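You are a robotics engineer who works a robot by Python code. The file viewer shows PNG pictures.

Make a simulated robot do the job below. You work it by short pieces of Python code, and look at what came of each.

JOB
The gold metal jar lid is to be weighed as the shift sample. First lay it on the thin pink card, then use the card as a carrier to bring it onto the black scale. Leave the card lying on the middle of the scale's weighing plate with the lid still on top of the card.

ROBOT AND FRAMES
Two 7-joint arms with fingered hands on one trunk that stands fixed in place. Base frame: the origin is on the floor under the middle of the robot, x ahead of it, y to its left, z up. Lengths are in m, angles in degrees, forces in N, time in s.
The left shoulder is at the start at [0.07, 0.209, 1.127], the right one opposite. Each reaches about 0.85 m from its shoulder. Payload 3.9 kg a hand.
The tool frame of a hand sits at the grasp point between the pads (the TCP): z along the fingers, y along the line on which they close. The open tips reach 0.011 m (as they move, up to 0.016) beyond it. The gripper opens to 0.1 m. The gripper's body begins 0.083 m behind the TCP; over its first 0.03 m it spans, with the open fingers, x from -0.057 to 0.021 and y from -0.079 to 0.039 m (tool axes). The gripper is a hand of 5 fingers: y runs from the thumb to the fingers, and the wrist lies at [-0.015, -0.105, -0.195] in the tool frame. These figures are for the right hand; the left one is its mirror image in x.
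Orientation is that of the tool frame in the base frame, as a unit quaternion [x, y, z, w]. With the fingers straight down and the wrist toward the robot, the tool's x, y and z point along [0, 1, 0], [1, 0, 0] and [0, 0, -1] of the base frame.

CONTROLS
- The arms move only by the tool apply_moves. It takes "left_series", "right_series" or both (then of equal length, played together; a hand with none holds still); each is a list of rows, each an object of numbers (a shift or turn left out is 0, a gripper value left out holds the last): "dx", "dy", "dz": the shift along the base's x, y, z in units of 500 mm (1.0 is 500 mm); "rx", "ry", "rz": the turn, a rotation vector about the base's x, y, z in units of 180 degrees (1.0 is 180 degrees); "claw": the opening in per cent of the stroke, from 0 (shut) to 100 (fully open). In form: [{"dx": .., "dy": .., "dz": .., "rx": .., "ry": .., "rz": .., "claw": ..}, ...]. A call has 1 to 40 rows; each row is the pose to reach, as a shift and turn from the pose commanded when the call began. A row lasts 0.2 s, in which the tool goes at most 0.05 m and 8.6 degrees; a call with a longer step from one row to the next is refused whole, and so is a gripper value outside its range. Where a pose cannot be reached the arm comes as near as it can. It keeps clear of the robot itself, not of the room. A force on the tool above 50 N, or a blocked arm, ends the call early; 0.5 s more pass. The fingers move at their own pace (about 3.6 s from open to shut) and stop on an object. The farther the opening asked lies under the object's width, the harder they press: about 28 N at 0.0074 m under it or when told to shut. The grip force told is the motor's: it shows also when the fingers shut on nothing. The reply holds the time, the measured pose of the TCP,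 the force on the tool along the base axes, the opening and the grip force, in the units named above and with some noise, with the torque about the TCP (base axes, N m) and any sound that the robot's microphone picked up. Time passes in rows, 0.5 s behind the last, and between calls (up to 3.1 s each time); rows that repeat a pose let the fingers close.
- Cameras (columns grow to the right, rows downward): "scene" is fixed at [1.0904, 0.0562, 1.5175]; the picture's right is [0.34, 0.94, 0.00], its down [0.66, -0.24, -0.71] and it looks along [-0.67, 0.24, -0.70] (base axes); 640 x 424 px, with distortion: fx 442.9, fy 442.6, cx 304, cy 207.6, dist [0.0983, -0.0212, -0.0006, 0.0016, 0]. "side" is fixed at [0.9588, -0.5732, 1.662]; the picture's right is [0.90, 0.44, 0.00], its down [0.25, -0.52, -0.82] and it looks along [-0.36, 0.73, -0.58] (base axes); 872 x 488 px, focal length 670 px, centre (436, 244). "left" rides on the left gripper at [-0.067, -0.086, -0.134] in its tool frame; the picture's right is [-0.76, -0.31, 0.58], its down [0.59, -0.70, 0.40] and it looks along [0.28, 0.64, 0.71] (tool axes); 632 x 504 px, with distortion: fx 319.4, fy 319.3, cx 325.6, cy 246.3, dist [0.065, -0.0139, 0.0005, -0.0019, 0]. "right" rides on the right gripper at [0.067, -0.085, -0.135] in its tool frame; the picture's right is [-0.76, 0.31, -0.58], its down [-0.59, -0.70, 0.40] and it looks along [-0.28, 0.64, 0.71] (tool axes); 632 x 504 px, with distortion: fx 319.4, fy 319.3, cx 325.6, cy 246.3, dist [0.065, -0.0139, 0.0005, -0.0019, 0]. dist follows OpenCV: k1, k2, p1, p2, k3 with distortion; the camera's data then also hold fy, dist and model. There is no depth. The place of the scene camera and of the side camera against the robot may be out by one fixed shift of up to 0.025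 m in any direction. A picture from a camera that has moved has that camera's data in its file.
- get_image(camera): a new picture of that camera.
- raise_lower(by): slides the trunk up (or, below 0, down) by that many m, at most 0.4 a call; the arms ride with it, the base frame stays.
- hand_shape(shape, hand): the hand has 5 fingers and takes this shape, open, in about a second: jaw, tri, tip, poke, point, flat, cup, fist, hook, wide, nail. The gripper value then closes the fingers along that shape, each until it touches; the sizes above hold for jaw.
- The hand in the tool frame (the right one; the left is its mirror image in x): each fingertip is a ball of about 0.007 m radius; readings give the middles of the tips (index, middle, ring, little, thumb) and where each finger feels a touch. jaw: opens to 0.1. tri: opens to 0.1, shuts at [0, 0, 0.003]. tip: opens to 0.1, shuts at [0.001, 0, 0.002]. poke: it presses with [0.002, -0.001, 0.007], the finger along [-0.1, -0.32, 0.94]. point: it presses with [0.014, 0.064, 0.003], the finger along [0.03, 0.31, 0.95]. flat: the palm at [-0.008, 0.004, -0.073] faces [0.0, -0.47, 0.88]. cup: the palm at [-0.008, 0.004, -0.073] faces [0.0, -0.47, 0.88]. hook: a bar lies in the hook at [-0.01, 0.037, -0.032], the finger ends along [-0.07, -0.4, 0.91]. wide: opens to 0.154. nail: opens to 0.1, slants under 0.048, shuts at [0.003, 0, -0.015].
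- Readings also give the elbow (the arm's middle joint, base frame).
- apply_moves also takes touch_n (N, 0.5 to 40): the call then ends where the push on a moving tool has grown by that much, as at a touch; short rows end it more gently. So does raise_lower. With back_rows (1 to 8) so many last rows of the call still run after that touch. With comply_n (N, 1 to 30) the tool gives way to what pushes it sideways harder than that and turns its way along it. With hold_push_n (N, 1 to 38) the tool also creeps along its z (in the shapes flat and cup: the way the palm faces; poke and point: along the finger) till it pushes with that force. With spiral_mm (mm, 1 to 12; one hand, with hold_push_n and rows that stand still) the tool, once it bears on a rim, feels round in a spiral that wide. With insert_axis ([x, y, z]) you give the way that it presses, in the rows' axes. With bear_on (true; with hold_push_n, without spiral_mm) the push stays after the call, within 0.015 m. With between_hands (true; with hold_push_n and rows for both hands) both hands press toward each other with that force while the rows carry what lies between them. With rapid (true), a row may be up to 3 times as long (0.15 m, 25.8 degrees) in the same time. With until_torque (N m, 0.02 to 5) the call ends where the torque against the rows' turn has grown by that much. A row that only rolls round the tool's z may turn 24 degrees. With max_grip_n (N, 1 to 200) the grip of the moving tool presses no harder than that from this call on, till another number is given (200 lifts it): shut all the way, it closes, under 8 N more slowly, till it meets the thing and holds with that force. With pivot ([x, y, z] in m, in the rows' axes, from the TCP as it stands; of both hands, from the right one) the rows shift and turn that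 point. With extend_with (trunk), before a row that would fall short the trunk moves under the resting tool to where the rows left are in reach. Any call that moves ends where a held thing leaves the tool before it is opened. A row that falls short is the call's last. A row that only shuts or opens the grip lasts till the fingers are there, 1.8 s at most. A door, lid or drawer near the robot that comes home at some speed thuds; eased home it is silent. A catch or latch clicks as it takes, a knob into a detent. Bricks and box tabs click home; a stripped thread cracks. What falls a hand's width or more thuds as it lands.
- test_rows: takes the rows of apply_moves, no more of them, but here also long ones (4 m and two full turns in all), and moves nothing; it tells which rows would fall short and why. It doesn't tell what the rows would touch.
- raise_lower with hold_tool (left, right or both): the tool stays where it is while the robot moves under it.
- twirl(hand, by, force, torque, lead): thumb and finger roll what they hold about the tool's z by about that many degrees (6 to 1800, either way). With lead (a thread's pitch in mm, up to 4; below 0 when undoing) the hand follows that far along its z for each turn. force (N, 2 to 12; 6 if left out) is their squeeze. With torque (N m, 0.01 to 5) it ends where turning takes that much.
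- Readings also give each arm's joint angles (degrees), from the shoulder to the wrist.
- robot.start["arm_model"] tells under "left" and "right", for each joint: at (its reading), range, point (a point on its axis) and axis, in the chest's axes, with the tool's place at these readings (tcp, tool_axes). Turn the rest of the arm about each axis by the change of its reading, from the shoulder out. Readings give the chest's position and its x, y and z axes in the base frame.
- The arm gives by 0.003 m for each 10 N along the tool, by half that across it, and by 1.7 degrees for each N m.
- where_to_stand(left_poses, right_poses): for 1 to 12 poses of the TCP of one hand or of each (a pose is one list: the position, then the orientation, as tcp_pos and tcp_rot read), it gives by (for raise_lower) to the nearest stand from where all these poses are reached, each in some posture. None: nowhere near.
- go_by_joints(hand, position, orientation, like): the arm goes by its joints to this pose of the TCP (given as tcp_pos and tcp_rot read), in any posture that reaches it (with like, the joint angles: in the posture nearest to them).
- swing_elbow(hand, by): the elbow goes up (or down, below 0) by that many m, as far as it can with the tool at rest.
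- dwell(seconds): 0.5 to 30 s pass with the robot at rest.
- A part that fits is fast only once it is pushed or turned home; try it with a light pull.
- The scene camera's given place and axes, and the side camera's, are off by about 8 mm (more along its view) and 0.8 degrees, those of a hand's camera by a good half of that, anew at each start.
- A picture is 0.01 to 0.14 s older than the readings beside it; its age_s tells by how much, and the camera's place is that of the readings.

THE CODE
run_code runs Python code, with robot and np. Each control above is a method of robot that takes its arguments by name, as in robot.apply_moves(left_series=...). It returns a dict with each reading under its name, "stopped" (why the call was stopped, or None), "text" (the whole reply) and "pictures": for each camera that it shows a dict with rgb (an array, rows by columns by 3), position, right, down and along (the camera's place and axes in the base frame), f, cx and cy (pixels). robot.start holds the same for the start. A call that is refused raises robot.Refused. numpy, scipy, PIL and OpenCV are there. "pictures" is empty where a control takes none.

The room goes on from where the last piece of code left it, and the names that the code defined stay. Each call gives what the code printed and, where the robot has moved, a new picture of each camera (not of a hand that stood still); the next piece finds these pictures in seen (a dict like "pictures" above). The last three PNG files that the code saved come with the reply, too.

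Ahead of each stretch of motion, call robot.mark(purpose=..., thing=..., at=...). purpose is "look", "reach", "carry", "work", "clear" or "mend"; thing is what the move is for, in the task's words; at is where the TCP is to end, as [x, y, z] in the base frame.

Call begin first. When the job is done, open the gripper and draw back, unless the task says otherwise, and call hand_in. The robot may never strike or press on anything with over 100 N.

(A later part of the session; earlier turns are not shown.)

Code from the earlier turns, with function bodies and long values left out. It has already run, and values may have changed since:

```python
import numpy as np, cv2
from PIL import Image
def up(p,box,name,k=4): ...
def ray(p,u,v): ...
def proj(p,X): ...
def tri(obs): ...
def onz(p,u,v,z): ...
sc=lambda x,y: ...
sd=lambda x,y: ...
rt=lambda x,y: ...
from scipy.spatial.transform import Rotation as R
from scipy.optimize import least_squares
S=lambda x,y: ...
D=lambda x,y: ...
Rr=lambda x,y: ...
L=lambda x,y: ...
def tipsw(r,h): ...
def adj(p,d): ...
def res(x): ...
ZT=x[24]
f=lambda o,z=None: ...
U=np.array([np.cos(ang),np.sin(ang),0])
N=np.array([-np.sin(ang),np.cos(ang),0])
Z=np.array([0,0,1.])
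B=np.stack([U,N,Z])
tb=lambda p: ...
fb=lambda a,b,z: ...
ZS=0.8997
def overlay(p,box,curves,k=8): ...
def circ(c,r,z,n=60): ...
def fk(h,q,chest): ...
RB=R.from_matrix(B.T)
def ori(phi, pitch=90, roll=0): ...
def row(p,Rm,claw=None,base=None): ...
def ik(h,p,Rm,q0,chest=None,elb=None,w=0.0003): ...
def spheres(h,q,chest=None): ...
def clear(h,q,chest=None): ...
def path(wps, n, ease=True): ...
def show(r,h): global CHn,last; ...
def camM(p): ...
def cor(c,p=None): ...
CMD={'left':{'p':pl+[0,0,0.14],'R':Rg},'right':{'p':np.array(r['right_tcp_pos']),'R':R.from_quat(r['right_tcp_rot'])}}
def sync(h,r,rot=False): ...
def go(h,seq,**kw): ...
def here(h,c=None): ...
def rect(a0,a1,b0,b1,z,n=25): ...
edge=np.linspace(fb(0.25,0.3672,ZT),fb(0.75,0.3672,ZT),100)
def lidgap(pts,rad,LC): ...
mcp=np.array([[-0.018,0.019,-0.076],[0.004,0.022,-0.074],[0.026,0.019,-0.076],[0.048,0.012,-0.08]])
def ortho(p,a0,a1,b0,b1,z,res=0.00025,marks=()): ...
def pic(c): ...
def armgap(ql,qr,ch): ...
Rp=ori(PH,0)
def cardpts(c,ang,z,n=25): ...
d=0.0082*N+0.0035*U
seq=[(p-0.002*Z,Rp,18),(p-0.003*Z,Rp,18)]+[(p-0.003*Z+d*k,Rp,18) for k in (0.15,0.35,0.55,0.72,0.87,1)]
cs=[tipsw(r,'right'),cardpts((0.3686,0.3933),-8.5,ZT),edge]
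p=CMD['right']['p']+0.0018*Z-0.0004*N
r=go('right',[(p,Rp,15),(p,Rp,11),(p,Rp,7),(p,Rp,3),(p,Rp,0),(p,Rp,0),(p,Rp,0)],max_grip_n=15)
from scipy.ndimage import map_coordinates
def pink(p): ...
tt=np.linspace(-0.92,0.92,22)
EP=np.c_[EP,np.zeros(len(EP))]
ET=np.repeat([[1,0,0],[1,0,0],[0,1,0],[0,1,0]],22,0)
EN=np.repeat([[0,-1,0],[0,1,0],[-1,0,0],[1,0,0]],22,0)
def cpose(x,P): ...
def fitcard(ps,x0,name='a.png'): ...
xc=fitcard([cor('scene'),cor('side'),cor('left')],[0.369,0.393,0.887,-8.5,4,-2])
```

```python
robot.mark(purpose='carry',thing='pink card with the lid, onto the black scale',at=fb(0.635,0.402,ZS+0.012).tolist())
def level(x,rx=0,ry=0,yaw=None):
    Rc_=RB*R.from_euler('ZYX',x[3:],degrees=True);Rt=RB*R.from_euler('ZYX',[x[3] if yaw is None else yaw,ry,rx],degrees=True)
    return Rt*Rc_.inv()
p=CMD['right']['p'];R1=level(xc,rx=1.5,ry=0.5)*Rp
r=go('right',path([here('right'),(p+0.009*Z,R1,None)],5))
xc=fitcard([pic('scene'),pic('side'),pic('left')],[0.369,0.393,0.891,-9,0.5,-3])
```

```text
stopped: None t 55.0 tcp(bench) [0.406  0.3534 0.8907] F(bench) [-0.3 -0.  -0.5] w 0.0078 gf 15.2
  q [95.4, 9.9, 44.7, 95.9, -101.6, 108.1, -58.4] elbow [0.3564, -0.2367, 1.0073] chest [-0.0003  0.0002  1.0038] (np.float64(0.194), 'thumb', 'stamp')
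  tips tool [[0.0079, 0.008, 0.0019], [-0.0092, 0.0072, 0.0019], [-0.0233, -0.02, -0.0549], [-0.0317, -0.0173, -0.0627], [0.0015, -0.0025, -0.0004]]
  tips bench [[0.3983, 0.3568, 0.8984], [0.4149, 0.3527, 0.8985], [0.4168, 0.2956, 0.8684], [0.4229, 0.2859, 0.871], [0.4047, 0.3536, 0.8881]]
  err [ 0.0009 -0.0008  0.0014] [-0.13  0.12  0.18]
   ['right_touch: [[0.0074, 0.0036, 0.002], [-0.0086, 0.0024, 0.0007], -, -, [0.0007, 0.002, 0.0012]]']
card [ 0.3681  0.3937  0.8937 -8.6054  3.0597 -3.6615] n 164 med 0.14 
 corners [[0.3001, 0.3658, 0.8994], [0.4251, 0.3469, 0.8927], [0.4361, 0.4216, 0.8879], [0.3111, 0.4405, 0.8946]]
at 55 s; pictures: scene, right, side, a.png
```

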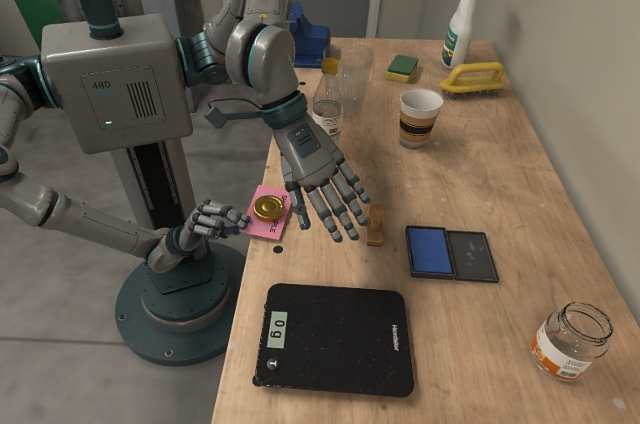

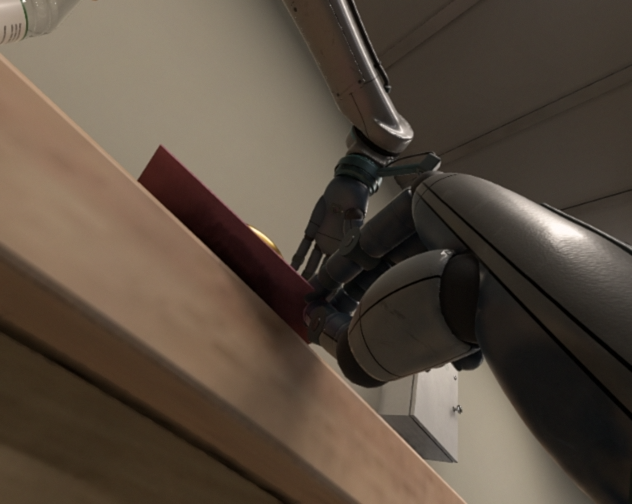

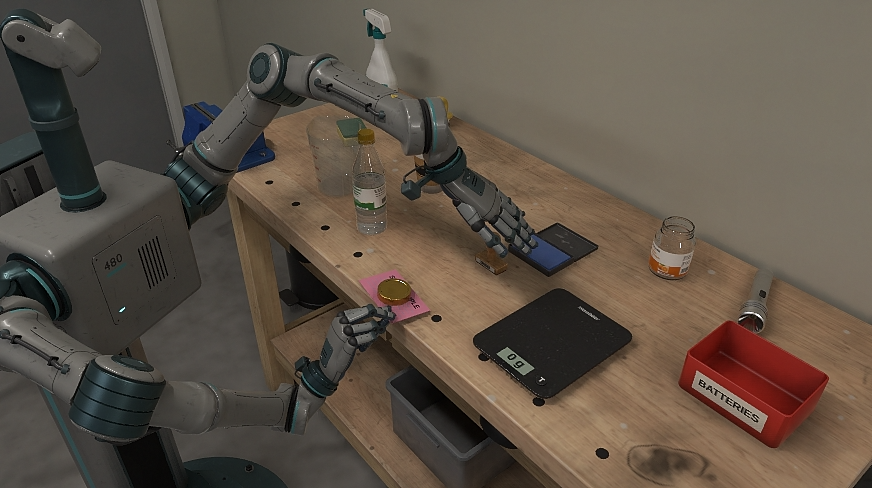

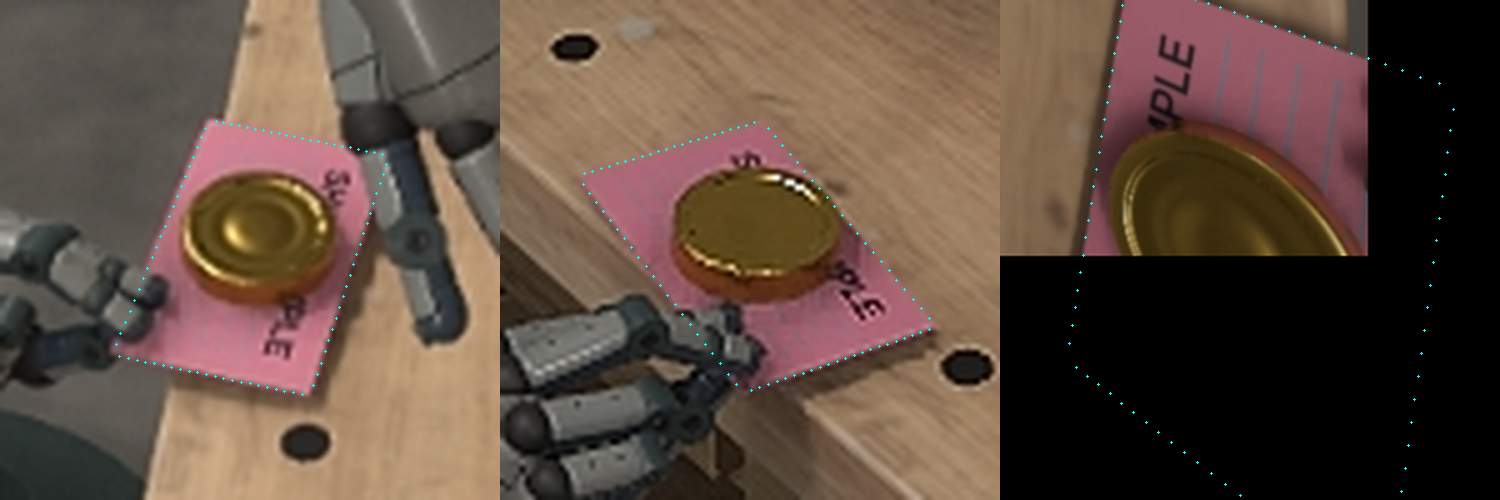

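```python
p=CMD['right']['p'];R2=level(xc,rx=-2.5,ry=0.3)*R1;R3=level(xc,rx=-5,ry=0)*R1
pS=fb(0.634,0.394,ZS+0.017)
w=[here('right'),(p+0.025*Z+0.012*U,R2,None),(fb(0.50,0.365,ZS+0.036),R2,None),(fb(0.615,0.389,ZS+0.031),R2,None),(pS,R3,None)]
seq=path(w,18)
t=robot.test_rows(right_series=[row(*a,base=CMD['right']) for a in seq]+[row(pS-0.014*Z,R3,base=CMD['right'])]);print(t['text'])
if 'every row' in t['text']:
    r=go('right',seq)
    xc=fitcard([pic('scene'),pic('side'),pic('left')],[0.596,0.434,ZS+0.016,-8.6,0,-5])
```

```text
every row is in reach
right fingertips at the last pose, as now bent (base frame): [[0.735, 0.108, 0.911], [0.749, 0.097, 0.912], [0.727, 0.043, 0.884], [0.73, 0.032, 0.887], [0.74, 0.102, 0.901]]
stopped: None t 59.1 tcp(bench) [0.6341 0.3935 0.9181] F(bench) [ 0.5 -0.2 -0.6] w 0.0068 gf 15.6
  q [80.9, -7.1, 32.9, 21.4, -92.7, 88.8, -0.4] elbow [0.3445, -0.1537, 0.934] chest [-0.0003  0.0001  1.0038] (np.float64(0.264), 'thumb', 'stamp')
  tips tool [[0.0079, 0.008, 0.0019], [-0.0092, 0.0072, 0.0019], [-0.023, -0.0185, -0.0548], [-0.0323, -0.0178, -0.063], [0.0013, -0.0035, 0.0006]]
  tips bench [[0.626, 0.397, 0.9253], [0.6426, 0.393, 0.9263], [0.6456, 0.3353, 0.8992], [0.6526, 0.3251, 0.9005], [0.6334, 0.3945, 0.9145]]
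  err [ 0.0001 -0.0005  0.0014] [ 0.27 -0.02  0.25]
   ['right_touch: [[0.0086, 0.003, 0.0022], [-0.0087, 0.0018, 0.0012], -, -, [0.0007, 0.002, 0.001]]']
card [ 0.5959  0.4327  0.9183 -8.4701 -0.9632 -3.831 ] n 208 med 0.26 
 corners [[0.5277, 0.4047, 0.9198], [0.6529, 0.3861, 0.9219], [0.6641, 0.4607, 0.9169], [0.5389, 0.4793, 0.9147]]
at 59 s; pictures: scene, right, side, a.png
```

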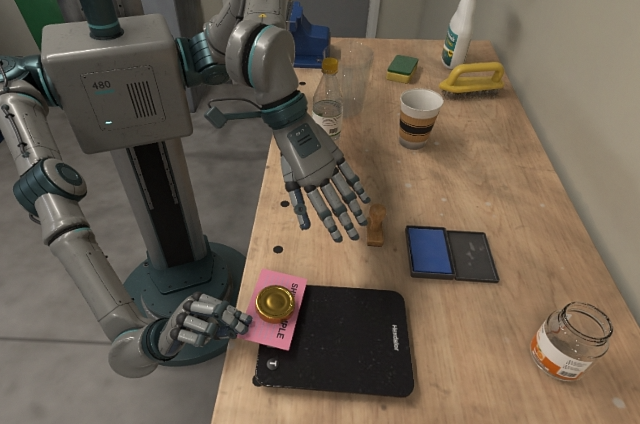

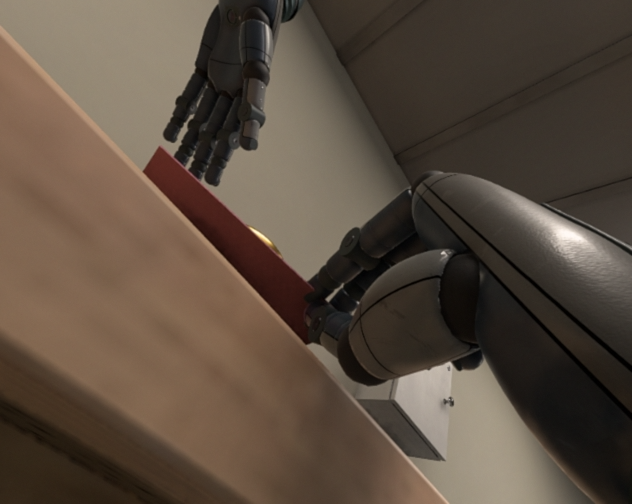

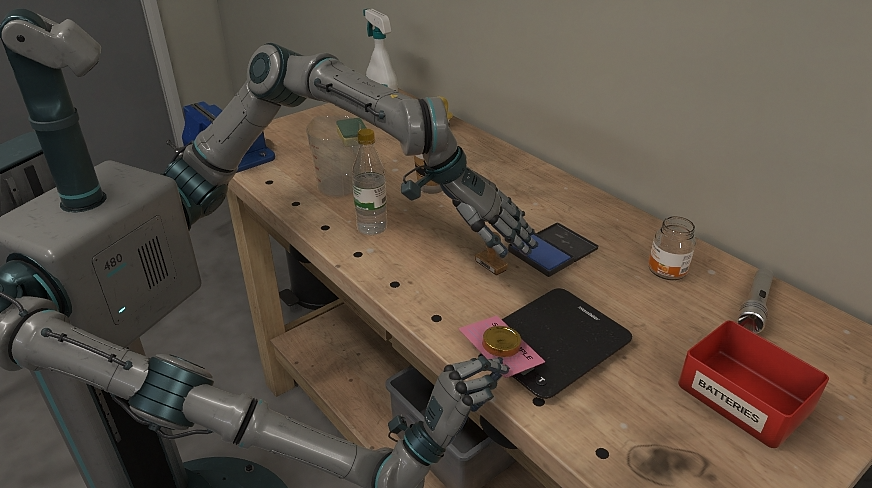

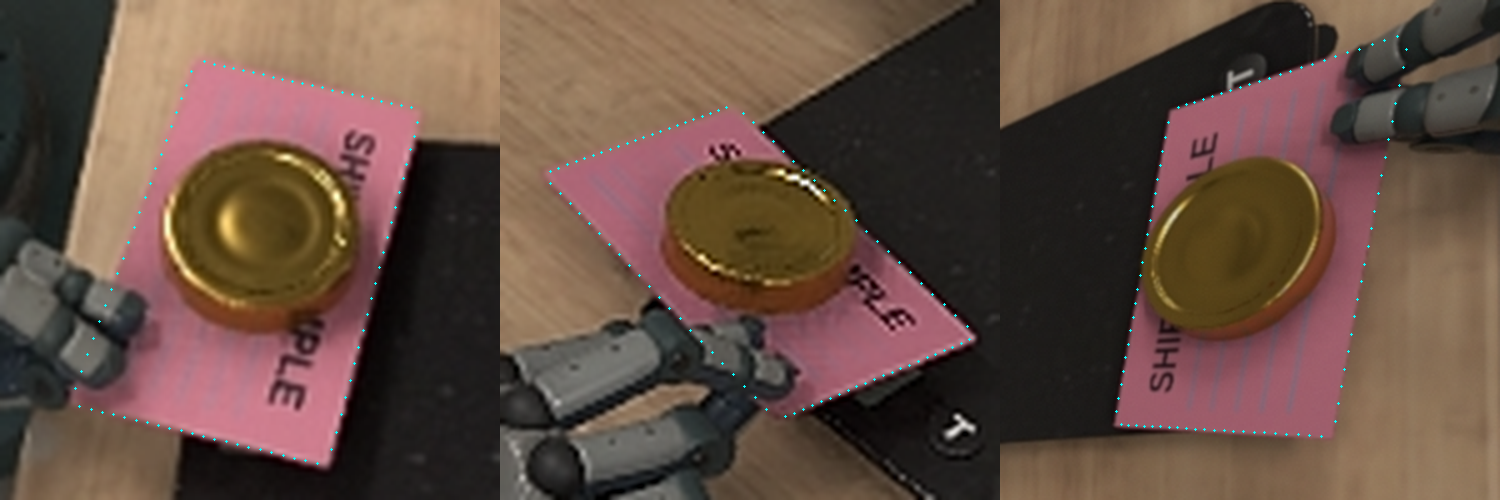

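```python
R4=level(xc,rx=-7,ry=0.3)*R3
p4=fb(0.634,0.398,0.9025)
r=go('right',path([here('right'),(p4,R4,None)],8),touch_n=2.5)
xc=fitcard([pic('scene'),pic('side'),pic('left')],[0.596,0.436,ZS+0.005,-8.6,0,-6])
print('tool z,x in bench',tb(R.from_quat(r['right_tcp_rot']).apply([[0,0,1],[1,0,0]])))
Image.fromarray(np.hstack([overlay(pic('scene'),(180,280,280,370),[edge],6),overlay(pic('side'),(440,335,540,425),[edge],6)])).save('b.png')
```

```text
stopped: stopped in row 5 (right hand): the force on the tool changed by as much as was asked; the commanded pose now lies on the row's line, as far along as the tool got t 60.8 tcp(bench) [0.635  0.3938 0.9129] F(bench) [-0.2 -0.4  0.5] w 0.0063 gf 15.1
  q [83.1, -5.8, 32.9, 26.1, -92.1, 87.7, -1.3] elbow [0.3484, -0.1648, 0.9447] chest [-0.0005  0.0001  1.0038] (np.float64(0.263), 'thumb', 'stamp')
  tips tool [[0.0075, 0.009, 0.0016], [-0.0092, 0.0072, 0.0019], [-0.023, -0.0185, -0.0548], [-0.0323, -0.0178, -0.063], [-0.0006, -0.0023, 0.0011]]
  tips bench [[0.6272, 0.3972, 0.9211], [0.6436, 0.3935, 0.921], [0.6461, 0.335, 0.8956], [0.653, 0.3249, 0.897], [0.636, 0.3947, 0.9107]]
  err [ 0.001  -0.0042  0.0104] [ 1.52 -0.82  0.1 ]
   ['right_touch: [[0.0085, 0.0039, 0.0022], [-0.0085, 0.0029, 0.0023], -, -, [-0.0001, 0.003, 0.0008]]', "stopped in row 5 (right hand): the force on the tool changed by as much as was asked; the commanded pose now lies on the row's line, as far along as the tool got"]
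card [ 0.5959  0.4338  0.9127 -8.2413 -0.3017 -5.9574] n 209 med 0.24 
 corners [[0.5278, 0.4056, 0.9163], [0.6531, 0.3875, 0.917], [0.664, 0.4619, 0.9091], [0.5387, 0.4801, 0.9084]]
tool z,x in bench [[ 0.2375  0.9711  0.0223]
 [-0.966   0.2385 -0.0999]]
at 61 s; pictures: scene, right, side, a.png, b.png
```

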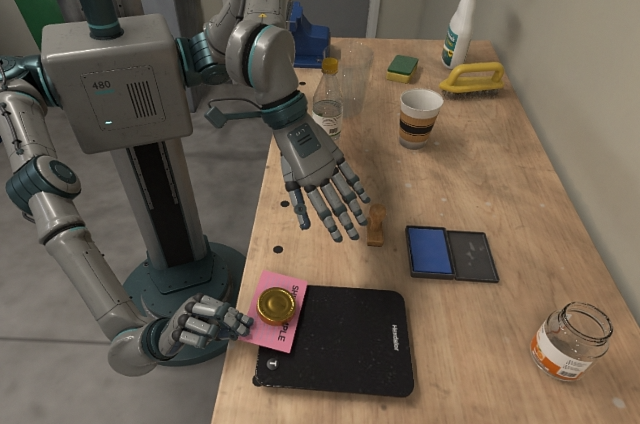

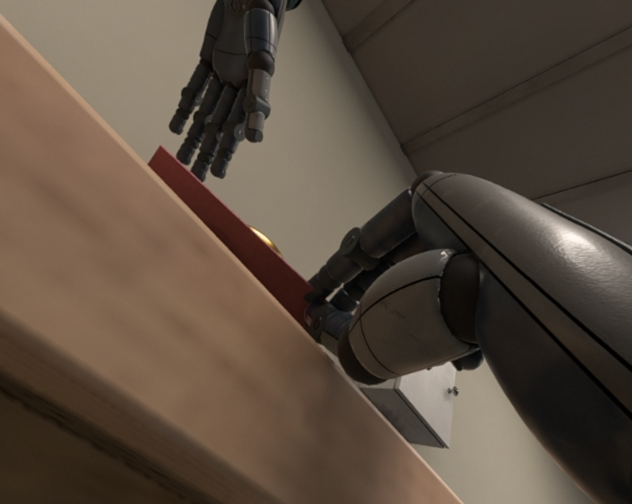

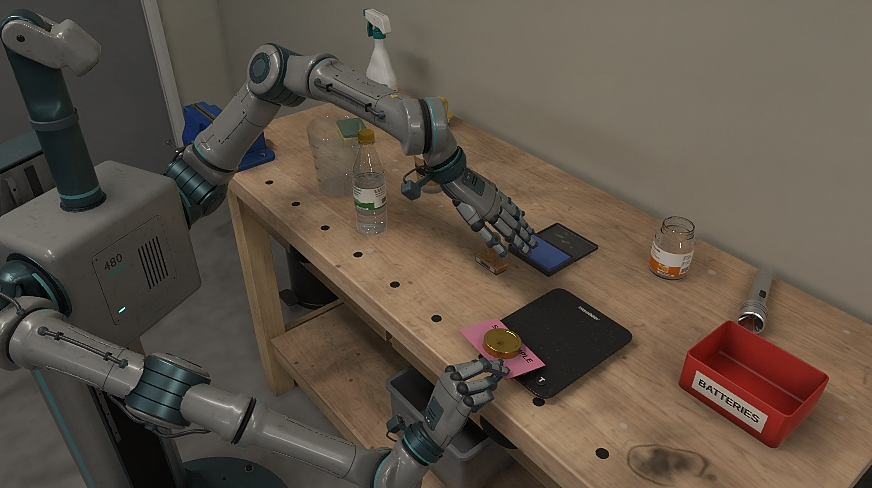

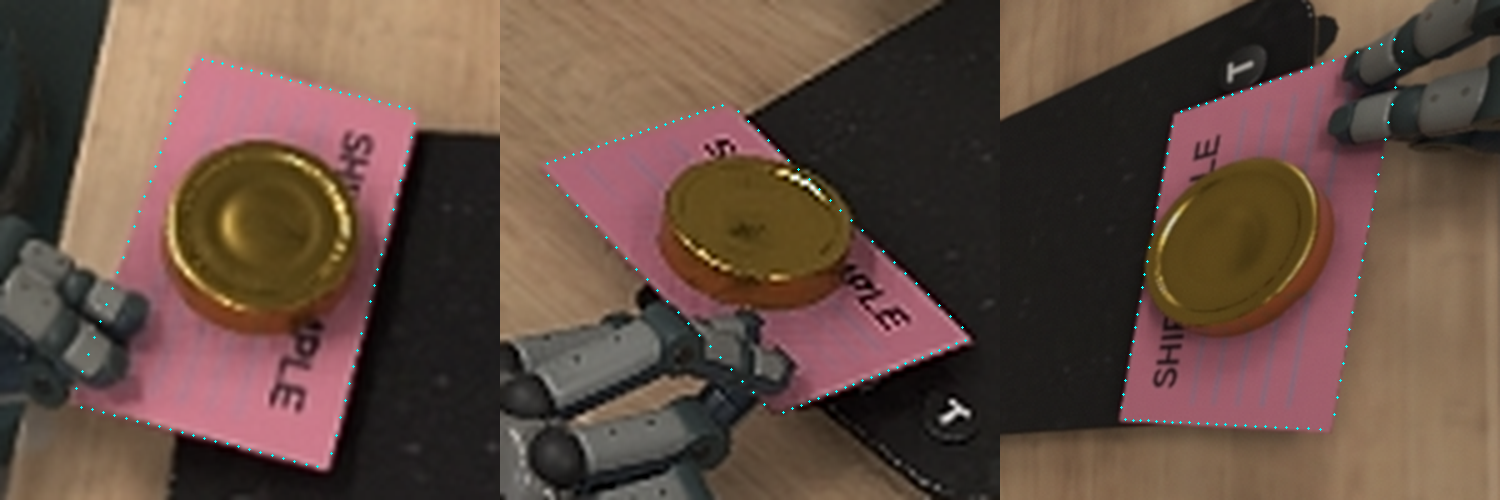

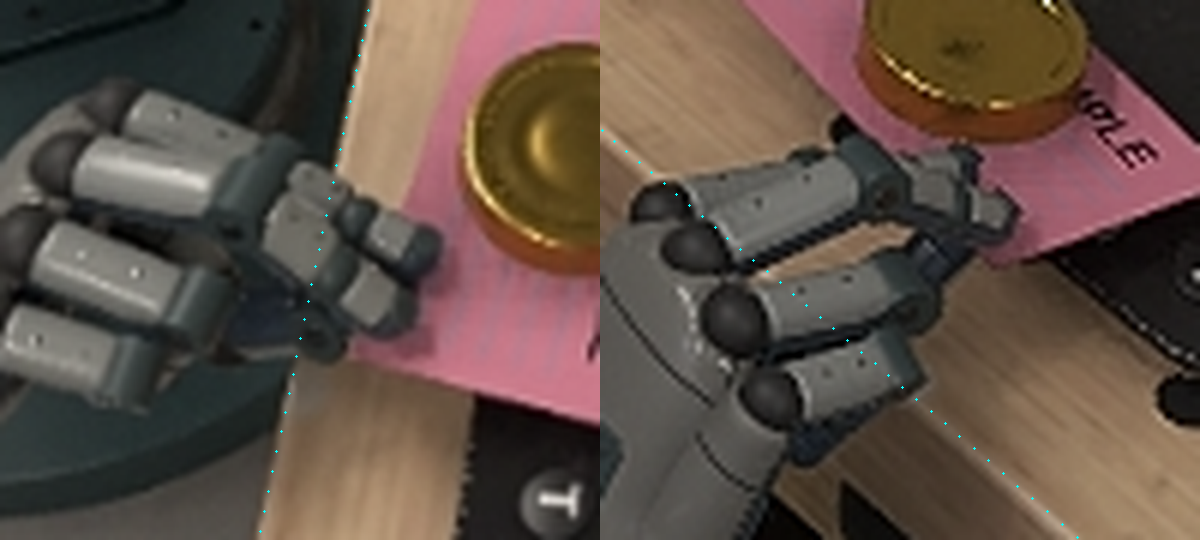

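```python
Tp=np.array(r['right_tcp_pos']);TR=R.from_quat(r['right_tcp_rot'])
def toolray(p,u,v,xs):
    O,d=ray(p,u,v);O=TR.inv().apply(O-Tp);d=TR.inv().apply(d)
    return np.array([O+d*(x-O[0])/d[0] for x in xs])
k=toolray(cor('scene'),180+322/6-.5,280+345/6-.5,(-0.012,-0.008,-0.004,0));print(k,tb(Tp+TR.apply(k)))
for n,u,v in(('shut',316,323),('12',307.5,339),('17',307,349),('22',305,353)):
    print(n,toolray(cor('right'),u,v,(0.008,0.012,0.016)).tolist())
k=toolray(cor('right'),358,360,(0.005,0.010,0.015,0.02));print('hub',k,tb(Tp+TR.apply(k)))
im=Image.fromarray(np.clip(seen['right']['rgb']*2.0,0,255).astype(np.uint8)).crop((260,260,400,400)).resize((980,980),Image.LANCZOS);im.save('b.png')
print(r['text'])
```

```text
[[-0.012  -0.0072 -0.0132]
 [-0.008  -0.0137 -0.0156]
 [-0.004  -0.0202 -0.0181]
 [ 0.     -0.0267 -0.0205]] [[0.6442 0.3781 0.9066]
 [0.6404 0.3767 0.8997]
 [0.6366 0.3753 0.8928]
 [0.6328 0.3738 0.8859]]
shut [[0.008, -0.015558781996058091, -0.014501651687231748], [0.011999999999999997, -0.020131297592861613, -0.02262844177416755], [0.016, -0.024703813189665143, -0.030755231861103363]]
12 [[0.008, -0.02315224066315095, -0.012157333978503118], [0.011999999999999997, -0.027211943731033354, -0.020442443949106368], [0.016, -0.031271646798915774, -0.028727553919709617]]
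17 [[0.007999999999999993, -0.02854893322693003, -0.015190208000442504], [0.011999999999999997, -0.032244178979276554, -0.023270497497889037], [0.016, -0.03593942473162309, -0.03135078699533557]]
22 [[0.008, -0.030301323947995777, -0.014738341539685298], [0.011999999999999997, -0.03387822469357721, -0.022849147142194687], [0.016, -0.03745512543915864, -0.03095995274470409]]
hub [[ 0.005  -0.0372 -0.0484]
 [ 0.01   -0.0409 -0.0553]
 [ 0.015  -0.0446 -0.0623]
 [ 0.02   -0.0483 -0.0692]] [[0.6224 0.3479 0.8743]
 [0.6163 0.3423 0.87  ]
 [0.6102 0.3368 0.8657]
 [0.6041 0.3312 0.8613]]
clock: 60.8
left_tcp_pos: [0.6202, 0.2423, 1.0259]
left_tcp_rot: [0.604, 0.785, -0.012, -0.14]
left_wrist_force: [-0.4, 0.4, -0.1]
left_torque: [-0.02, 0.0, 0.0]
left_grip_width: 0.0001
left_gripper_force: 0.2
left_shape: flat
left_fingertips: [[-0.0124, 0.0934, -0.0283], [0.0098, 0.103, -0.0234], [0.0329, 0.0923, -0.0261], [0.054, 0.0735, -0.0383], [-0.0397, 0.056, -0.0451]]
left_joint angles: [147.3, 20.9, 31.0, 70.6, -31.3, -86.9, 59.9]
left_elbow: [0.2395, 0.2947, 1.2199]
right_tcp_pos: [0.7403, 0.101, 0.9129]
right_tcp_rot: [0.193, 0.672, 0.664, 0.265]
right_wrist_force: [-0.4, -0.3, 0.5]
right_torque: [-0.05, 0.04, -0.01]
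right_grip_width: 0.0063
right_gripper_force: 15.1
right_shape: tri
right_fingertips: [[0.0075, 0.009, 0.0016], [-0.0092, 0.0072, 0.0019], [-0.023, -0.0185, -0.0548], [-0.0323, -0.0178, -0.063], [-0.0006, -0.0023, 0.0011]]
right_touch: [[0.0085, 0.0039, 0.0022], [-0.0085, 0.0029, 0.0023], -, -, [-0.0001, 0.003, 0.0008]]
right_joint angles: [83.1, -5.8, 32.9, 26.1, -92.1, 87.7, -1.3]
right_elbow: [0.3484, -0.1648, 0.9447]
right joints allow a turn about the tool's z of: [250.0, 0.0]
trunk travel left (down, up): [-0.645, 0.195]
chest position: [-0.0005, 0.0001, 1.0038]
chest axes: [[1.0, 0.0, 0.0002], [0.0, 1.0, 0.0001], [-0.0002, -0.0001, 1.0]]
stopped in row 5 (right hand): the force on the tool changed by as much as was asked; the commanded pose now lies on the row's line, as far along as the tool got
at 61 s; pictures: b.png
```

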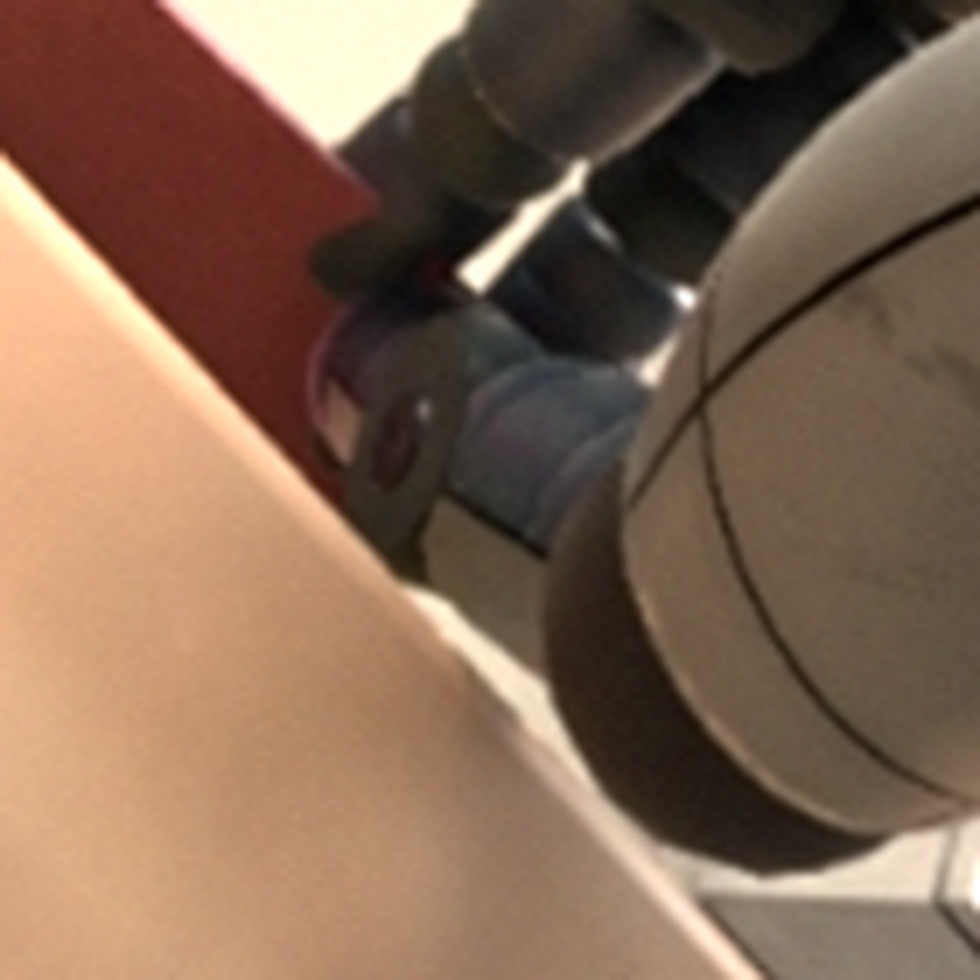

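```python
ax=fb(np.cos(np.radians(-8.3)),np.sin(np.radians(-8.3)),0)
Rs0=CMD['right']['R'];ps0=CMD['right']['p'].copy()
pit=lambda d:R.from_rotvec(-ax*np.radians(d))*Rs0
seq=[(ps0+dz*Z+db*N,pit(d),None) for d,dz,db in((1.2,0,0),(2.8,-0.0005,0.0005),(4.5,-0.0012,0.001),(6.2,-0.002,0.0012),(8,-0.0025,0.0012),(10,-0.0028,0.0012),(12,-0.003,0.0012))]
r=go('right',seq,touch_n=3.5)
xc=fitcard([pic('scene'),pic('side'),pic('left')],[0.596,0.436,ZS+0.007,-8.3,0,-10])
```

```text
stopped: None t 62.6 tcp(bench) [0.6365 0.3958 0.908 ] F(bench) [-0.6  0.1  0.4] w 0.0062 gf 14.7
  q [95.4, -0.1, 30.9, 45.0, -89.7, 77.5, -1.0] elbow [0.3601, -0.1963, 1.0018] chest [-0.0003  0.0002  1.0038] (np.float64(0.261), 'fing', 'stamp')
  tips tool [[0.0075, 0.009, 0.0016], [-0.0092, 0.0072, 0.0019], [-0.023, -0.0185, -0.0548], [-0.0323, -0.0178, -0.063], [-0.0004, -0.0033, 0.0012]]
  tips bench [[0.6289, 0.4008, 0.9156], [0.6453, 0.3971, 0.9158], [0.6472, 0.3347, 0.9027], [0.6543, 0.325, 0.906], [0.6374, 0.3962, 0.9046]]
  err [ 0.0015  0.0008 -0.0019] [ 0.14 -0.12 -0.01]
   ['right_touch: [[0.0078, 0.0042, 0.0023], [-0.01, 0.0017, 0.0021], -, -, [0.0, 0.0031, 0.0008]]']
card [ 0.5967  0.4353  0.9061 -7.8964 -0.0153 -9.4097] n 201 med 0.24 
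 corners [[0.5289, 0.4071, 0.9123], [0.6543, 0.3897, 0.9123], [0.6645, 0.4636, 0.9], [0.5391, 0.481, 0.9]]
at 63 s; pictures: scene, right, side, a.png
```

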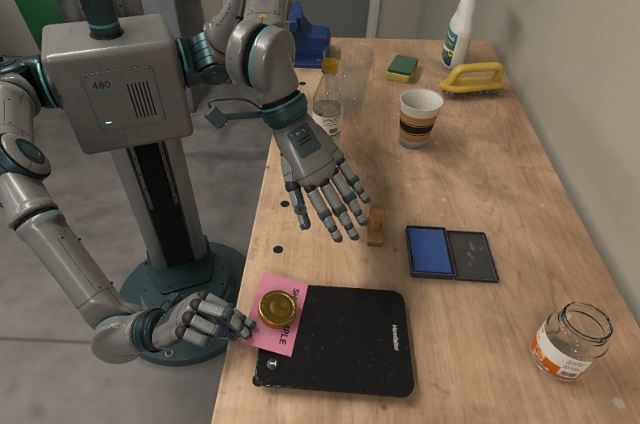

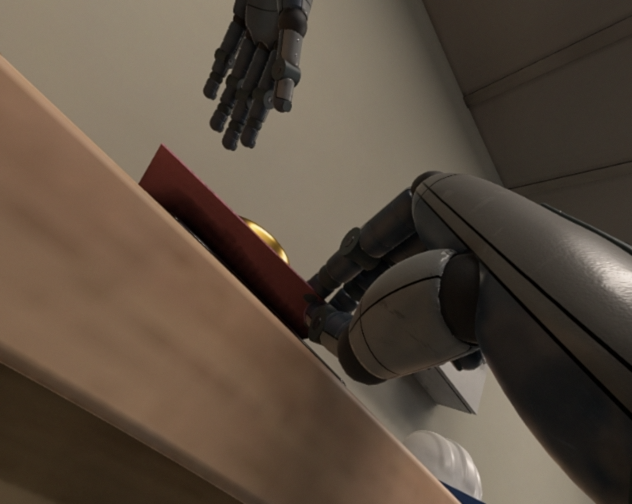

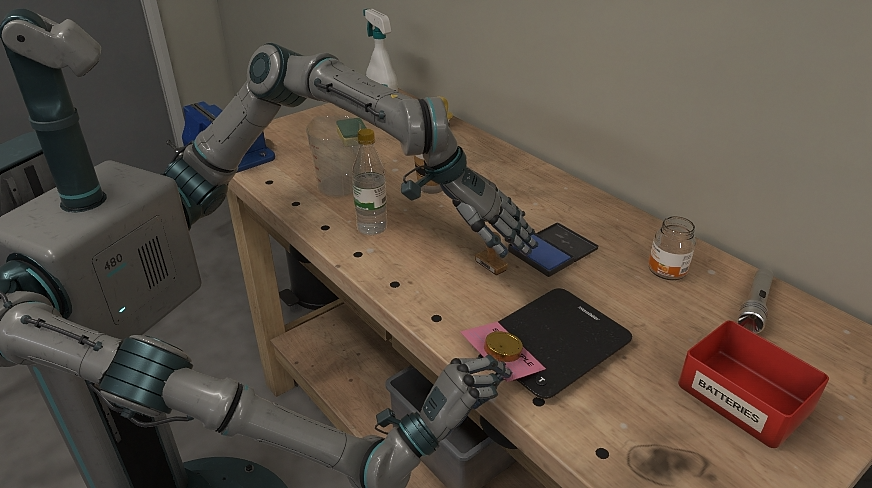

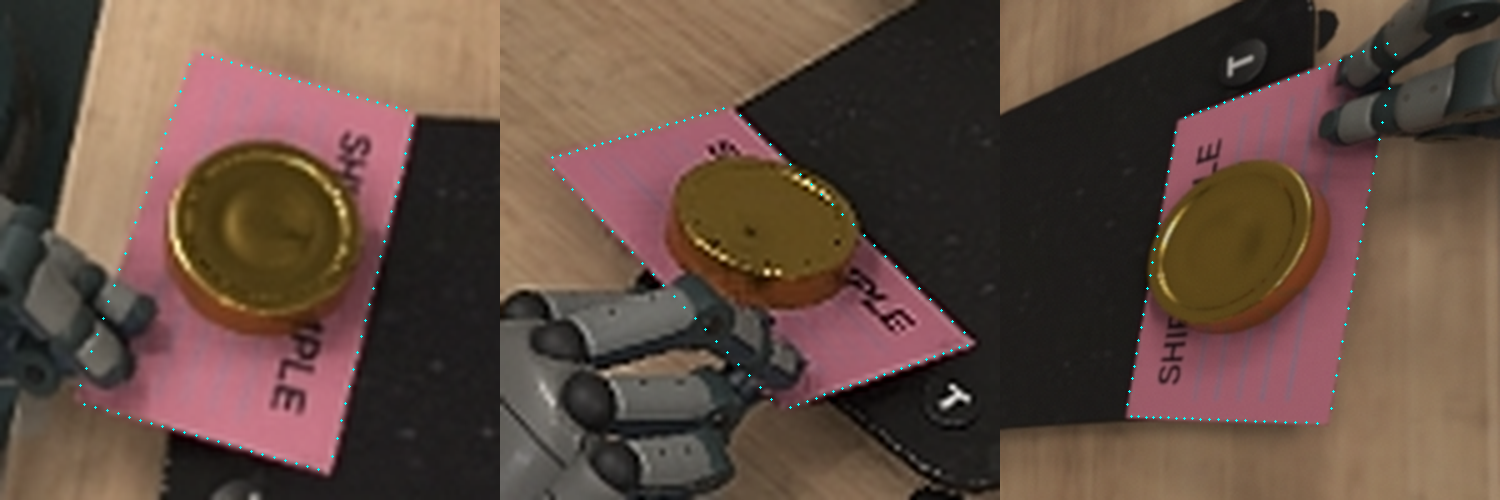

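```python
ps1=CMD['right']['p'].copy()
seq=[(ps1+dz*Z+db*N,pit(d),c) for d,dz,db,c in((15,0,0.0004,None),(19.5,0,0.001,None),(24,0,0.002,9),(29,0,0.003,13),(34,-0.0006,0.004,17),(37,-0.0016,0.0042,17),(38,-0.0023,0.0042,17))]
r=go('right',seq,touch_n=4)
xc=fitcard([pic('scene'),pic('side'),pic('left')],[0.597,0.436,ZS+0.002,-8,0,-2])
```

```text
stopped: None t 64.7 tcp(bench) [0.6363 0.3996 0.9064] F(bench) [-0.6 -0.5  0.1] w 0.0147 gf 0.0
  q [112.4, -2.1, 21.7, 56.1, -89.9, 52.0, 22.4] elbow [0.3449, -0.1876, 1.0866] chest [-0.0002  0.0002  1.0038] (np.float64(0.243), 'fing', 'stamp')
  tips tool [[0.0082, 0.0132, 0.0044], [-0.0089, 0.0139, 0.0026], [-0.0237, -0.0184, -0.0488], [-0.0328, -0.0174, -0.0566], [-0.0001, -0.0154, 0.0018]]
  tips bench [[0.629, 0.4124, 0.9131], [0.6453, 0.4088, 0.9171], [0.6495, 0.3468, 0.9242], [0.6567, 0.3399, 0.9309], [0.637, 0.3916, 0.8932]]
  err [ 0.0013  0.0005 -0.0012] [-0.02 -0.06 -0.01]
   []
card [ 0.5959  0.4395  0.9003 -7.1832  0.0347 -0.5424] n 188 med 0.33 
 corners [[0.5284, 0.41, 0.9007], [0.654, 0.3941, 0.9006], [0.6635, 0.4691, 0.8999], [0.5379, 0.485, 0.9]]
at 65 s; pictures: scene, right, side, a.png
```

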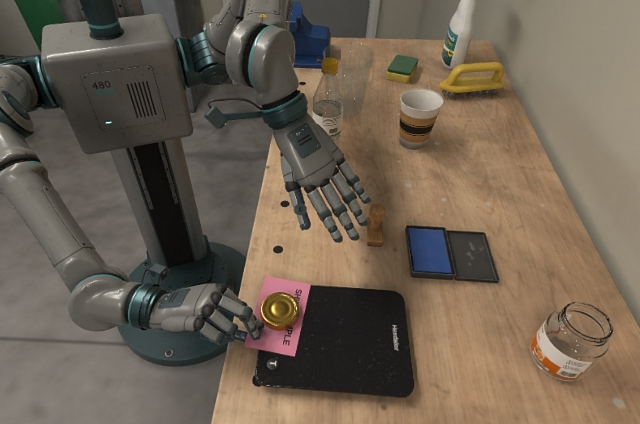

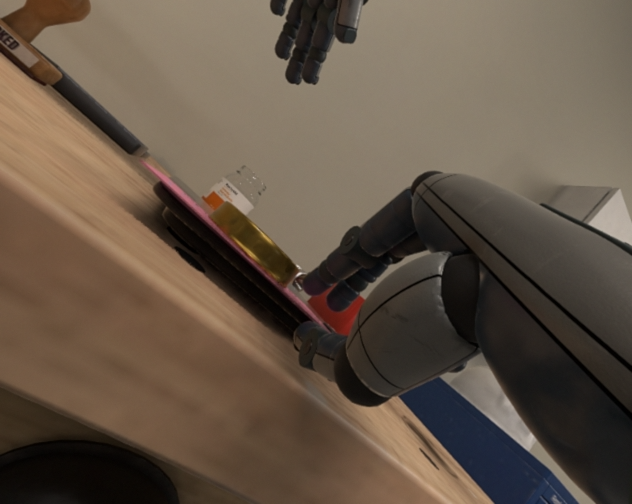

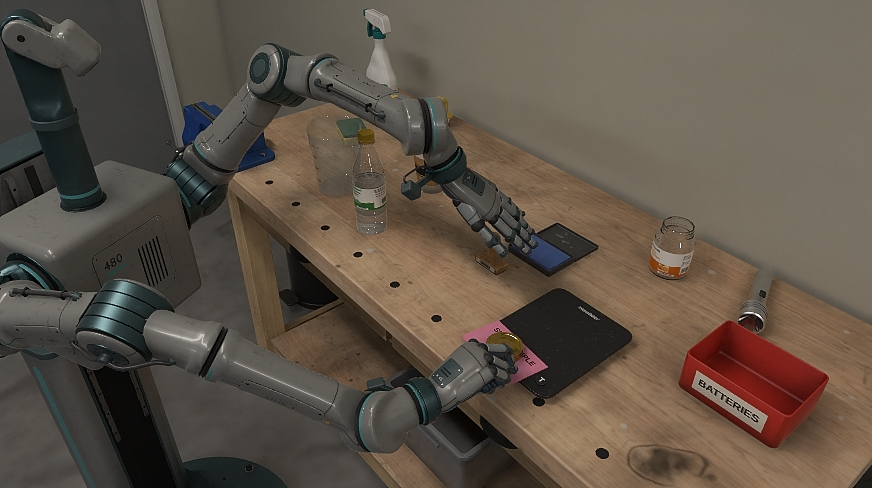

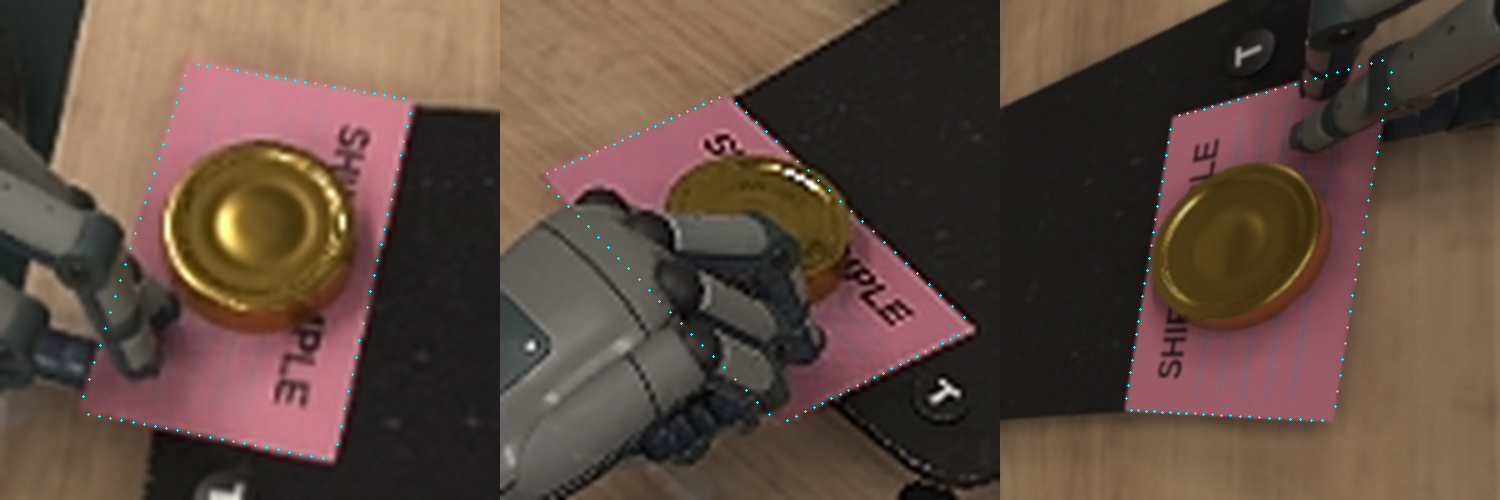

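```python
sync('left',r);ft=np.array(r['left_fingertips']);mid=ft[:2].mean(0)
Rl=ori(22,101,-16.5);pe=fb(0.5495,0.460,ZS+0.0065)-Rl.apply(mid)
print(tb(pe+Rl.apply(ft)))
LC=fb(0.5945,0.4415,ZS);print([round(lidgap(pe+Rl.apply(np.linspace(ft[i],mcp[i],30)),0.009,LC),4) for i in range(4)])
p=CMD['right']['p'];Rr0=CMD['right']['R']
wR=[here('right',17),(p-0.015*N-0.0008*Z-0.001*U,Rr0,17),(p-0.05*N-0.0008*Z-0.004*U,Rr0,17),(fb(0.625,0.27,0.93),Rr0,50)]
wL=[here('left'),(pe+0.05*Z+0.012*N-0.003*U,ori(26,101,-15.5),None),(pe+0.012*Z,Rl,None)]
sR=path(wR,14);sL=path(wL,14)
ql=np.array(r['left_joint angles']);qr=np.array(r['right_joint angles']);ok=True
for i in (2,5,8,11,13):
    ql,e=ik('left',sL[i][0],sL[i][1],ql,chest=CHn);qr,e2=ik('right',sR[i][0],sR[i][1],qr,chest=CHn)
    c_,g_=clear('left',ql,CHn),armgap(ql,qr,CHn);print(ql.round(0),round(e,4),c_,g_);ok&=c_[0]>0.04 and g_[0]>0.025
q2,e=ik('left',pe+fb(0.027,0.083,0),ori(29,101,-16.5),ql,chest=CHn);print('end',q2.round(0),e,clear('left',q2,CHn))
t=robot.test_rows(left_series=[row(*w,base=CMD['left']) for w in sL],right_series=[row(*w,base=CMD['right']) for w in sR]);print(t['text'][:60])
if ok and 'every row' in t['text']:
    robot.mark(purpose='clear',thing='pink card on the scale',at=sR[-1][0].tolist())
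    r=robot.apply_moves(left_series=[row(*w,base=CMD['left']) for w in sL],right_series=[row(*w,base=CMD['right']) for w in sR])
    CMD['left']={'p':sL[-1][0],'R':Rl};CMD['right']={'p':sR[-1][0],'R':Rr0}
    show(r,'left');show(r,'right')
    xc=fitcard([pic('scene'),pic('side'),pic('left')],xc)
```

```text
[[0.5492 0.4477 0.9063]
 [0.5498 0.4723 0.9061]
 [0.5336 0.4889 0.9171]
 [0.5134 0.4988 0.938 ]
 [0.5283 0.4058 0.9217]]
[np.float64(0.0072), np.float64(0.0158), np.float64(0.0388), np.float64(0.0651)]
[149.  23.  31.  76. -34. -84.  59.] 0.0 (np.float64(0.104), 'fing', 'stamp') (np.float64(0.13), 'fing', 'fing')
[150.  25.  31.  85. -40. -78.  57.] 0.0 (np.float64(0.1), 'fing', 'stamp') (np.float64(0.136), 'fing', 'fing')
[149.  27.  31.  91. -46. -72.  55.] 0.0 (np.float64(0.09), 'fore', 'bottle') (np.float64(0.133), 'palm', 'fing')
[148.  27.  31.  94. -50. -68.  55.] 0.0 (np.float64(0.082), 'fore', 'bottle') (np.float64(0.135), 'palm', 'fing')
[147.  27.  31.  95. -52. -67.  55.] 0.0 (np.float64(0.08), 'fore', 'bottle') (np.float64(0.137), 'palm', 'fing')
end [137.  27.  30.  78. -50. -68.  49.] 3.099571129547011e-07 (np.float64(0.045), 'fore', 'bottle')
every row is in reach
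left fingertips at the last pose, as n
stopped: None t 68.0 tcp(bench) [0.451  0.4294 0.9128] F(bench) [-0.6 -0.3  0. ] w 0.0001 gf 0.0
  q [148.2, 26.3, 29.9, 95.8, -51.1, -65.5, 54.5] elbow [0.2311, 0.3243, 1.2124] chest [-0.0002  0.0002  1.0038] (np.float64(0.084), 'fore', 'bottle')
  tips tool [[-0.0124, 0.0934, -0.0283], [0.0098, 0.103, -0.0234], [0.0329, 0.0923, -0.0261], [0.054, 0.0735, -0.0383], [-0.0397, 0.056, -0.0451]]
  tips bench [[0.5476, 0.4472, 0.9185], [0.5481, 0.4719, 0.9181], [0.5319, 0.4884, 0.9291], [0.5115, 0.4983, 0.9499], [0.5266, 0.4054, 0.9339]]
stopped: None t 68.0 tcp(bench) [0.6268 0.2718 0.9304] F(bench) [-1.3 -0.1 -0.7] w 0.0499 gf 0.1
  q [129.1, 15.2, 17.2, 84.7, -96.5, 60.8, 12.0] elbow [0.3086, -0.277, 1.1562] chest [-0.0002  0.0002  1.0038] (np.float64(0.331), 'fing', 'stamp')
  tips tool [[0.0089, 0.0317, 0.0035], [-0.0084, 0.0317, 0.0038], [-0.023, -0.0169, -0.0412], [-0.0346, -0.0162, -0.0491], [-0.0003, -0.0331, 0.003]]
  tips bench [[0.6184, 0.2953, 0.9522], [0.6354, 0.2928, 0.9544], [0.6409, 0.2259, 0.9448], [0.6506, 0.2184, 0.9516], [0.6282, 0.2539, 0.9025]]
card [ 0.596   0.4398  0.8981 -6.345   0.4844  0.3631] n 182 med 0.18 
 corners [[0.529, 0.4092, 0.8984], [0.6548, 0.3952, 0.8974], [0.6631, 0.4703, 0.8978], [0.5373, 0.4843, 0.8989]]
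at 68 s; pictures: scene, right, left, side, a.png
```

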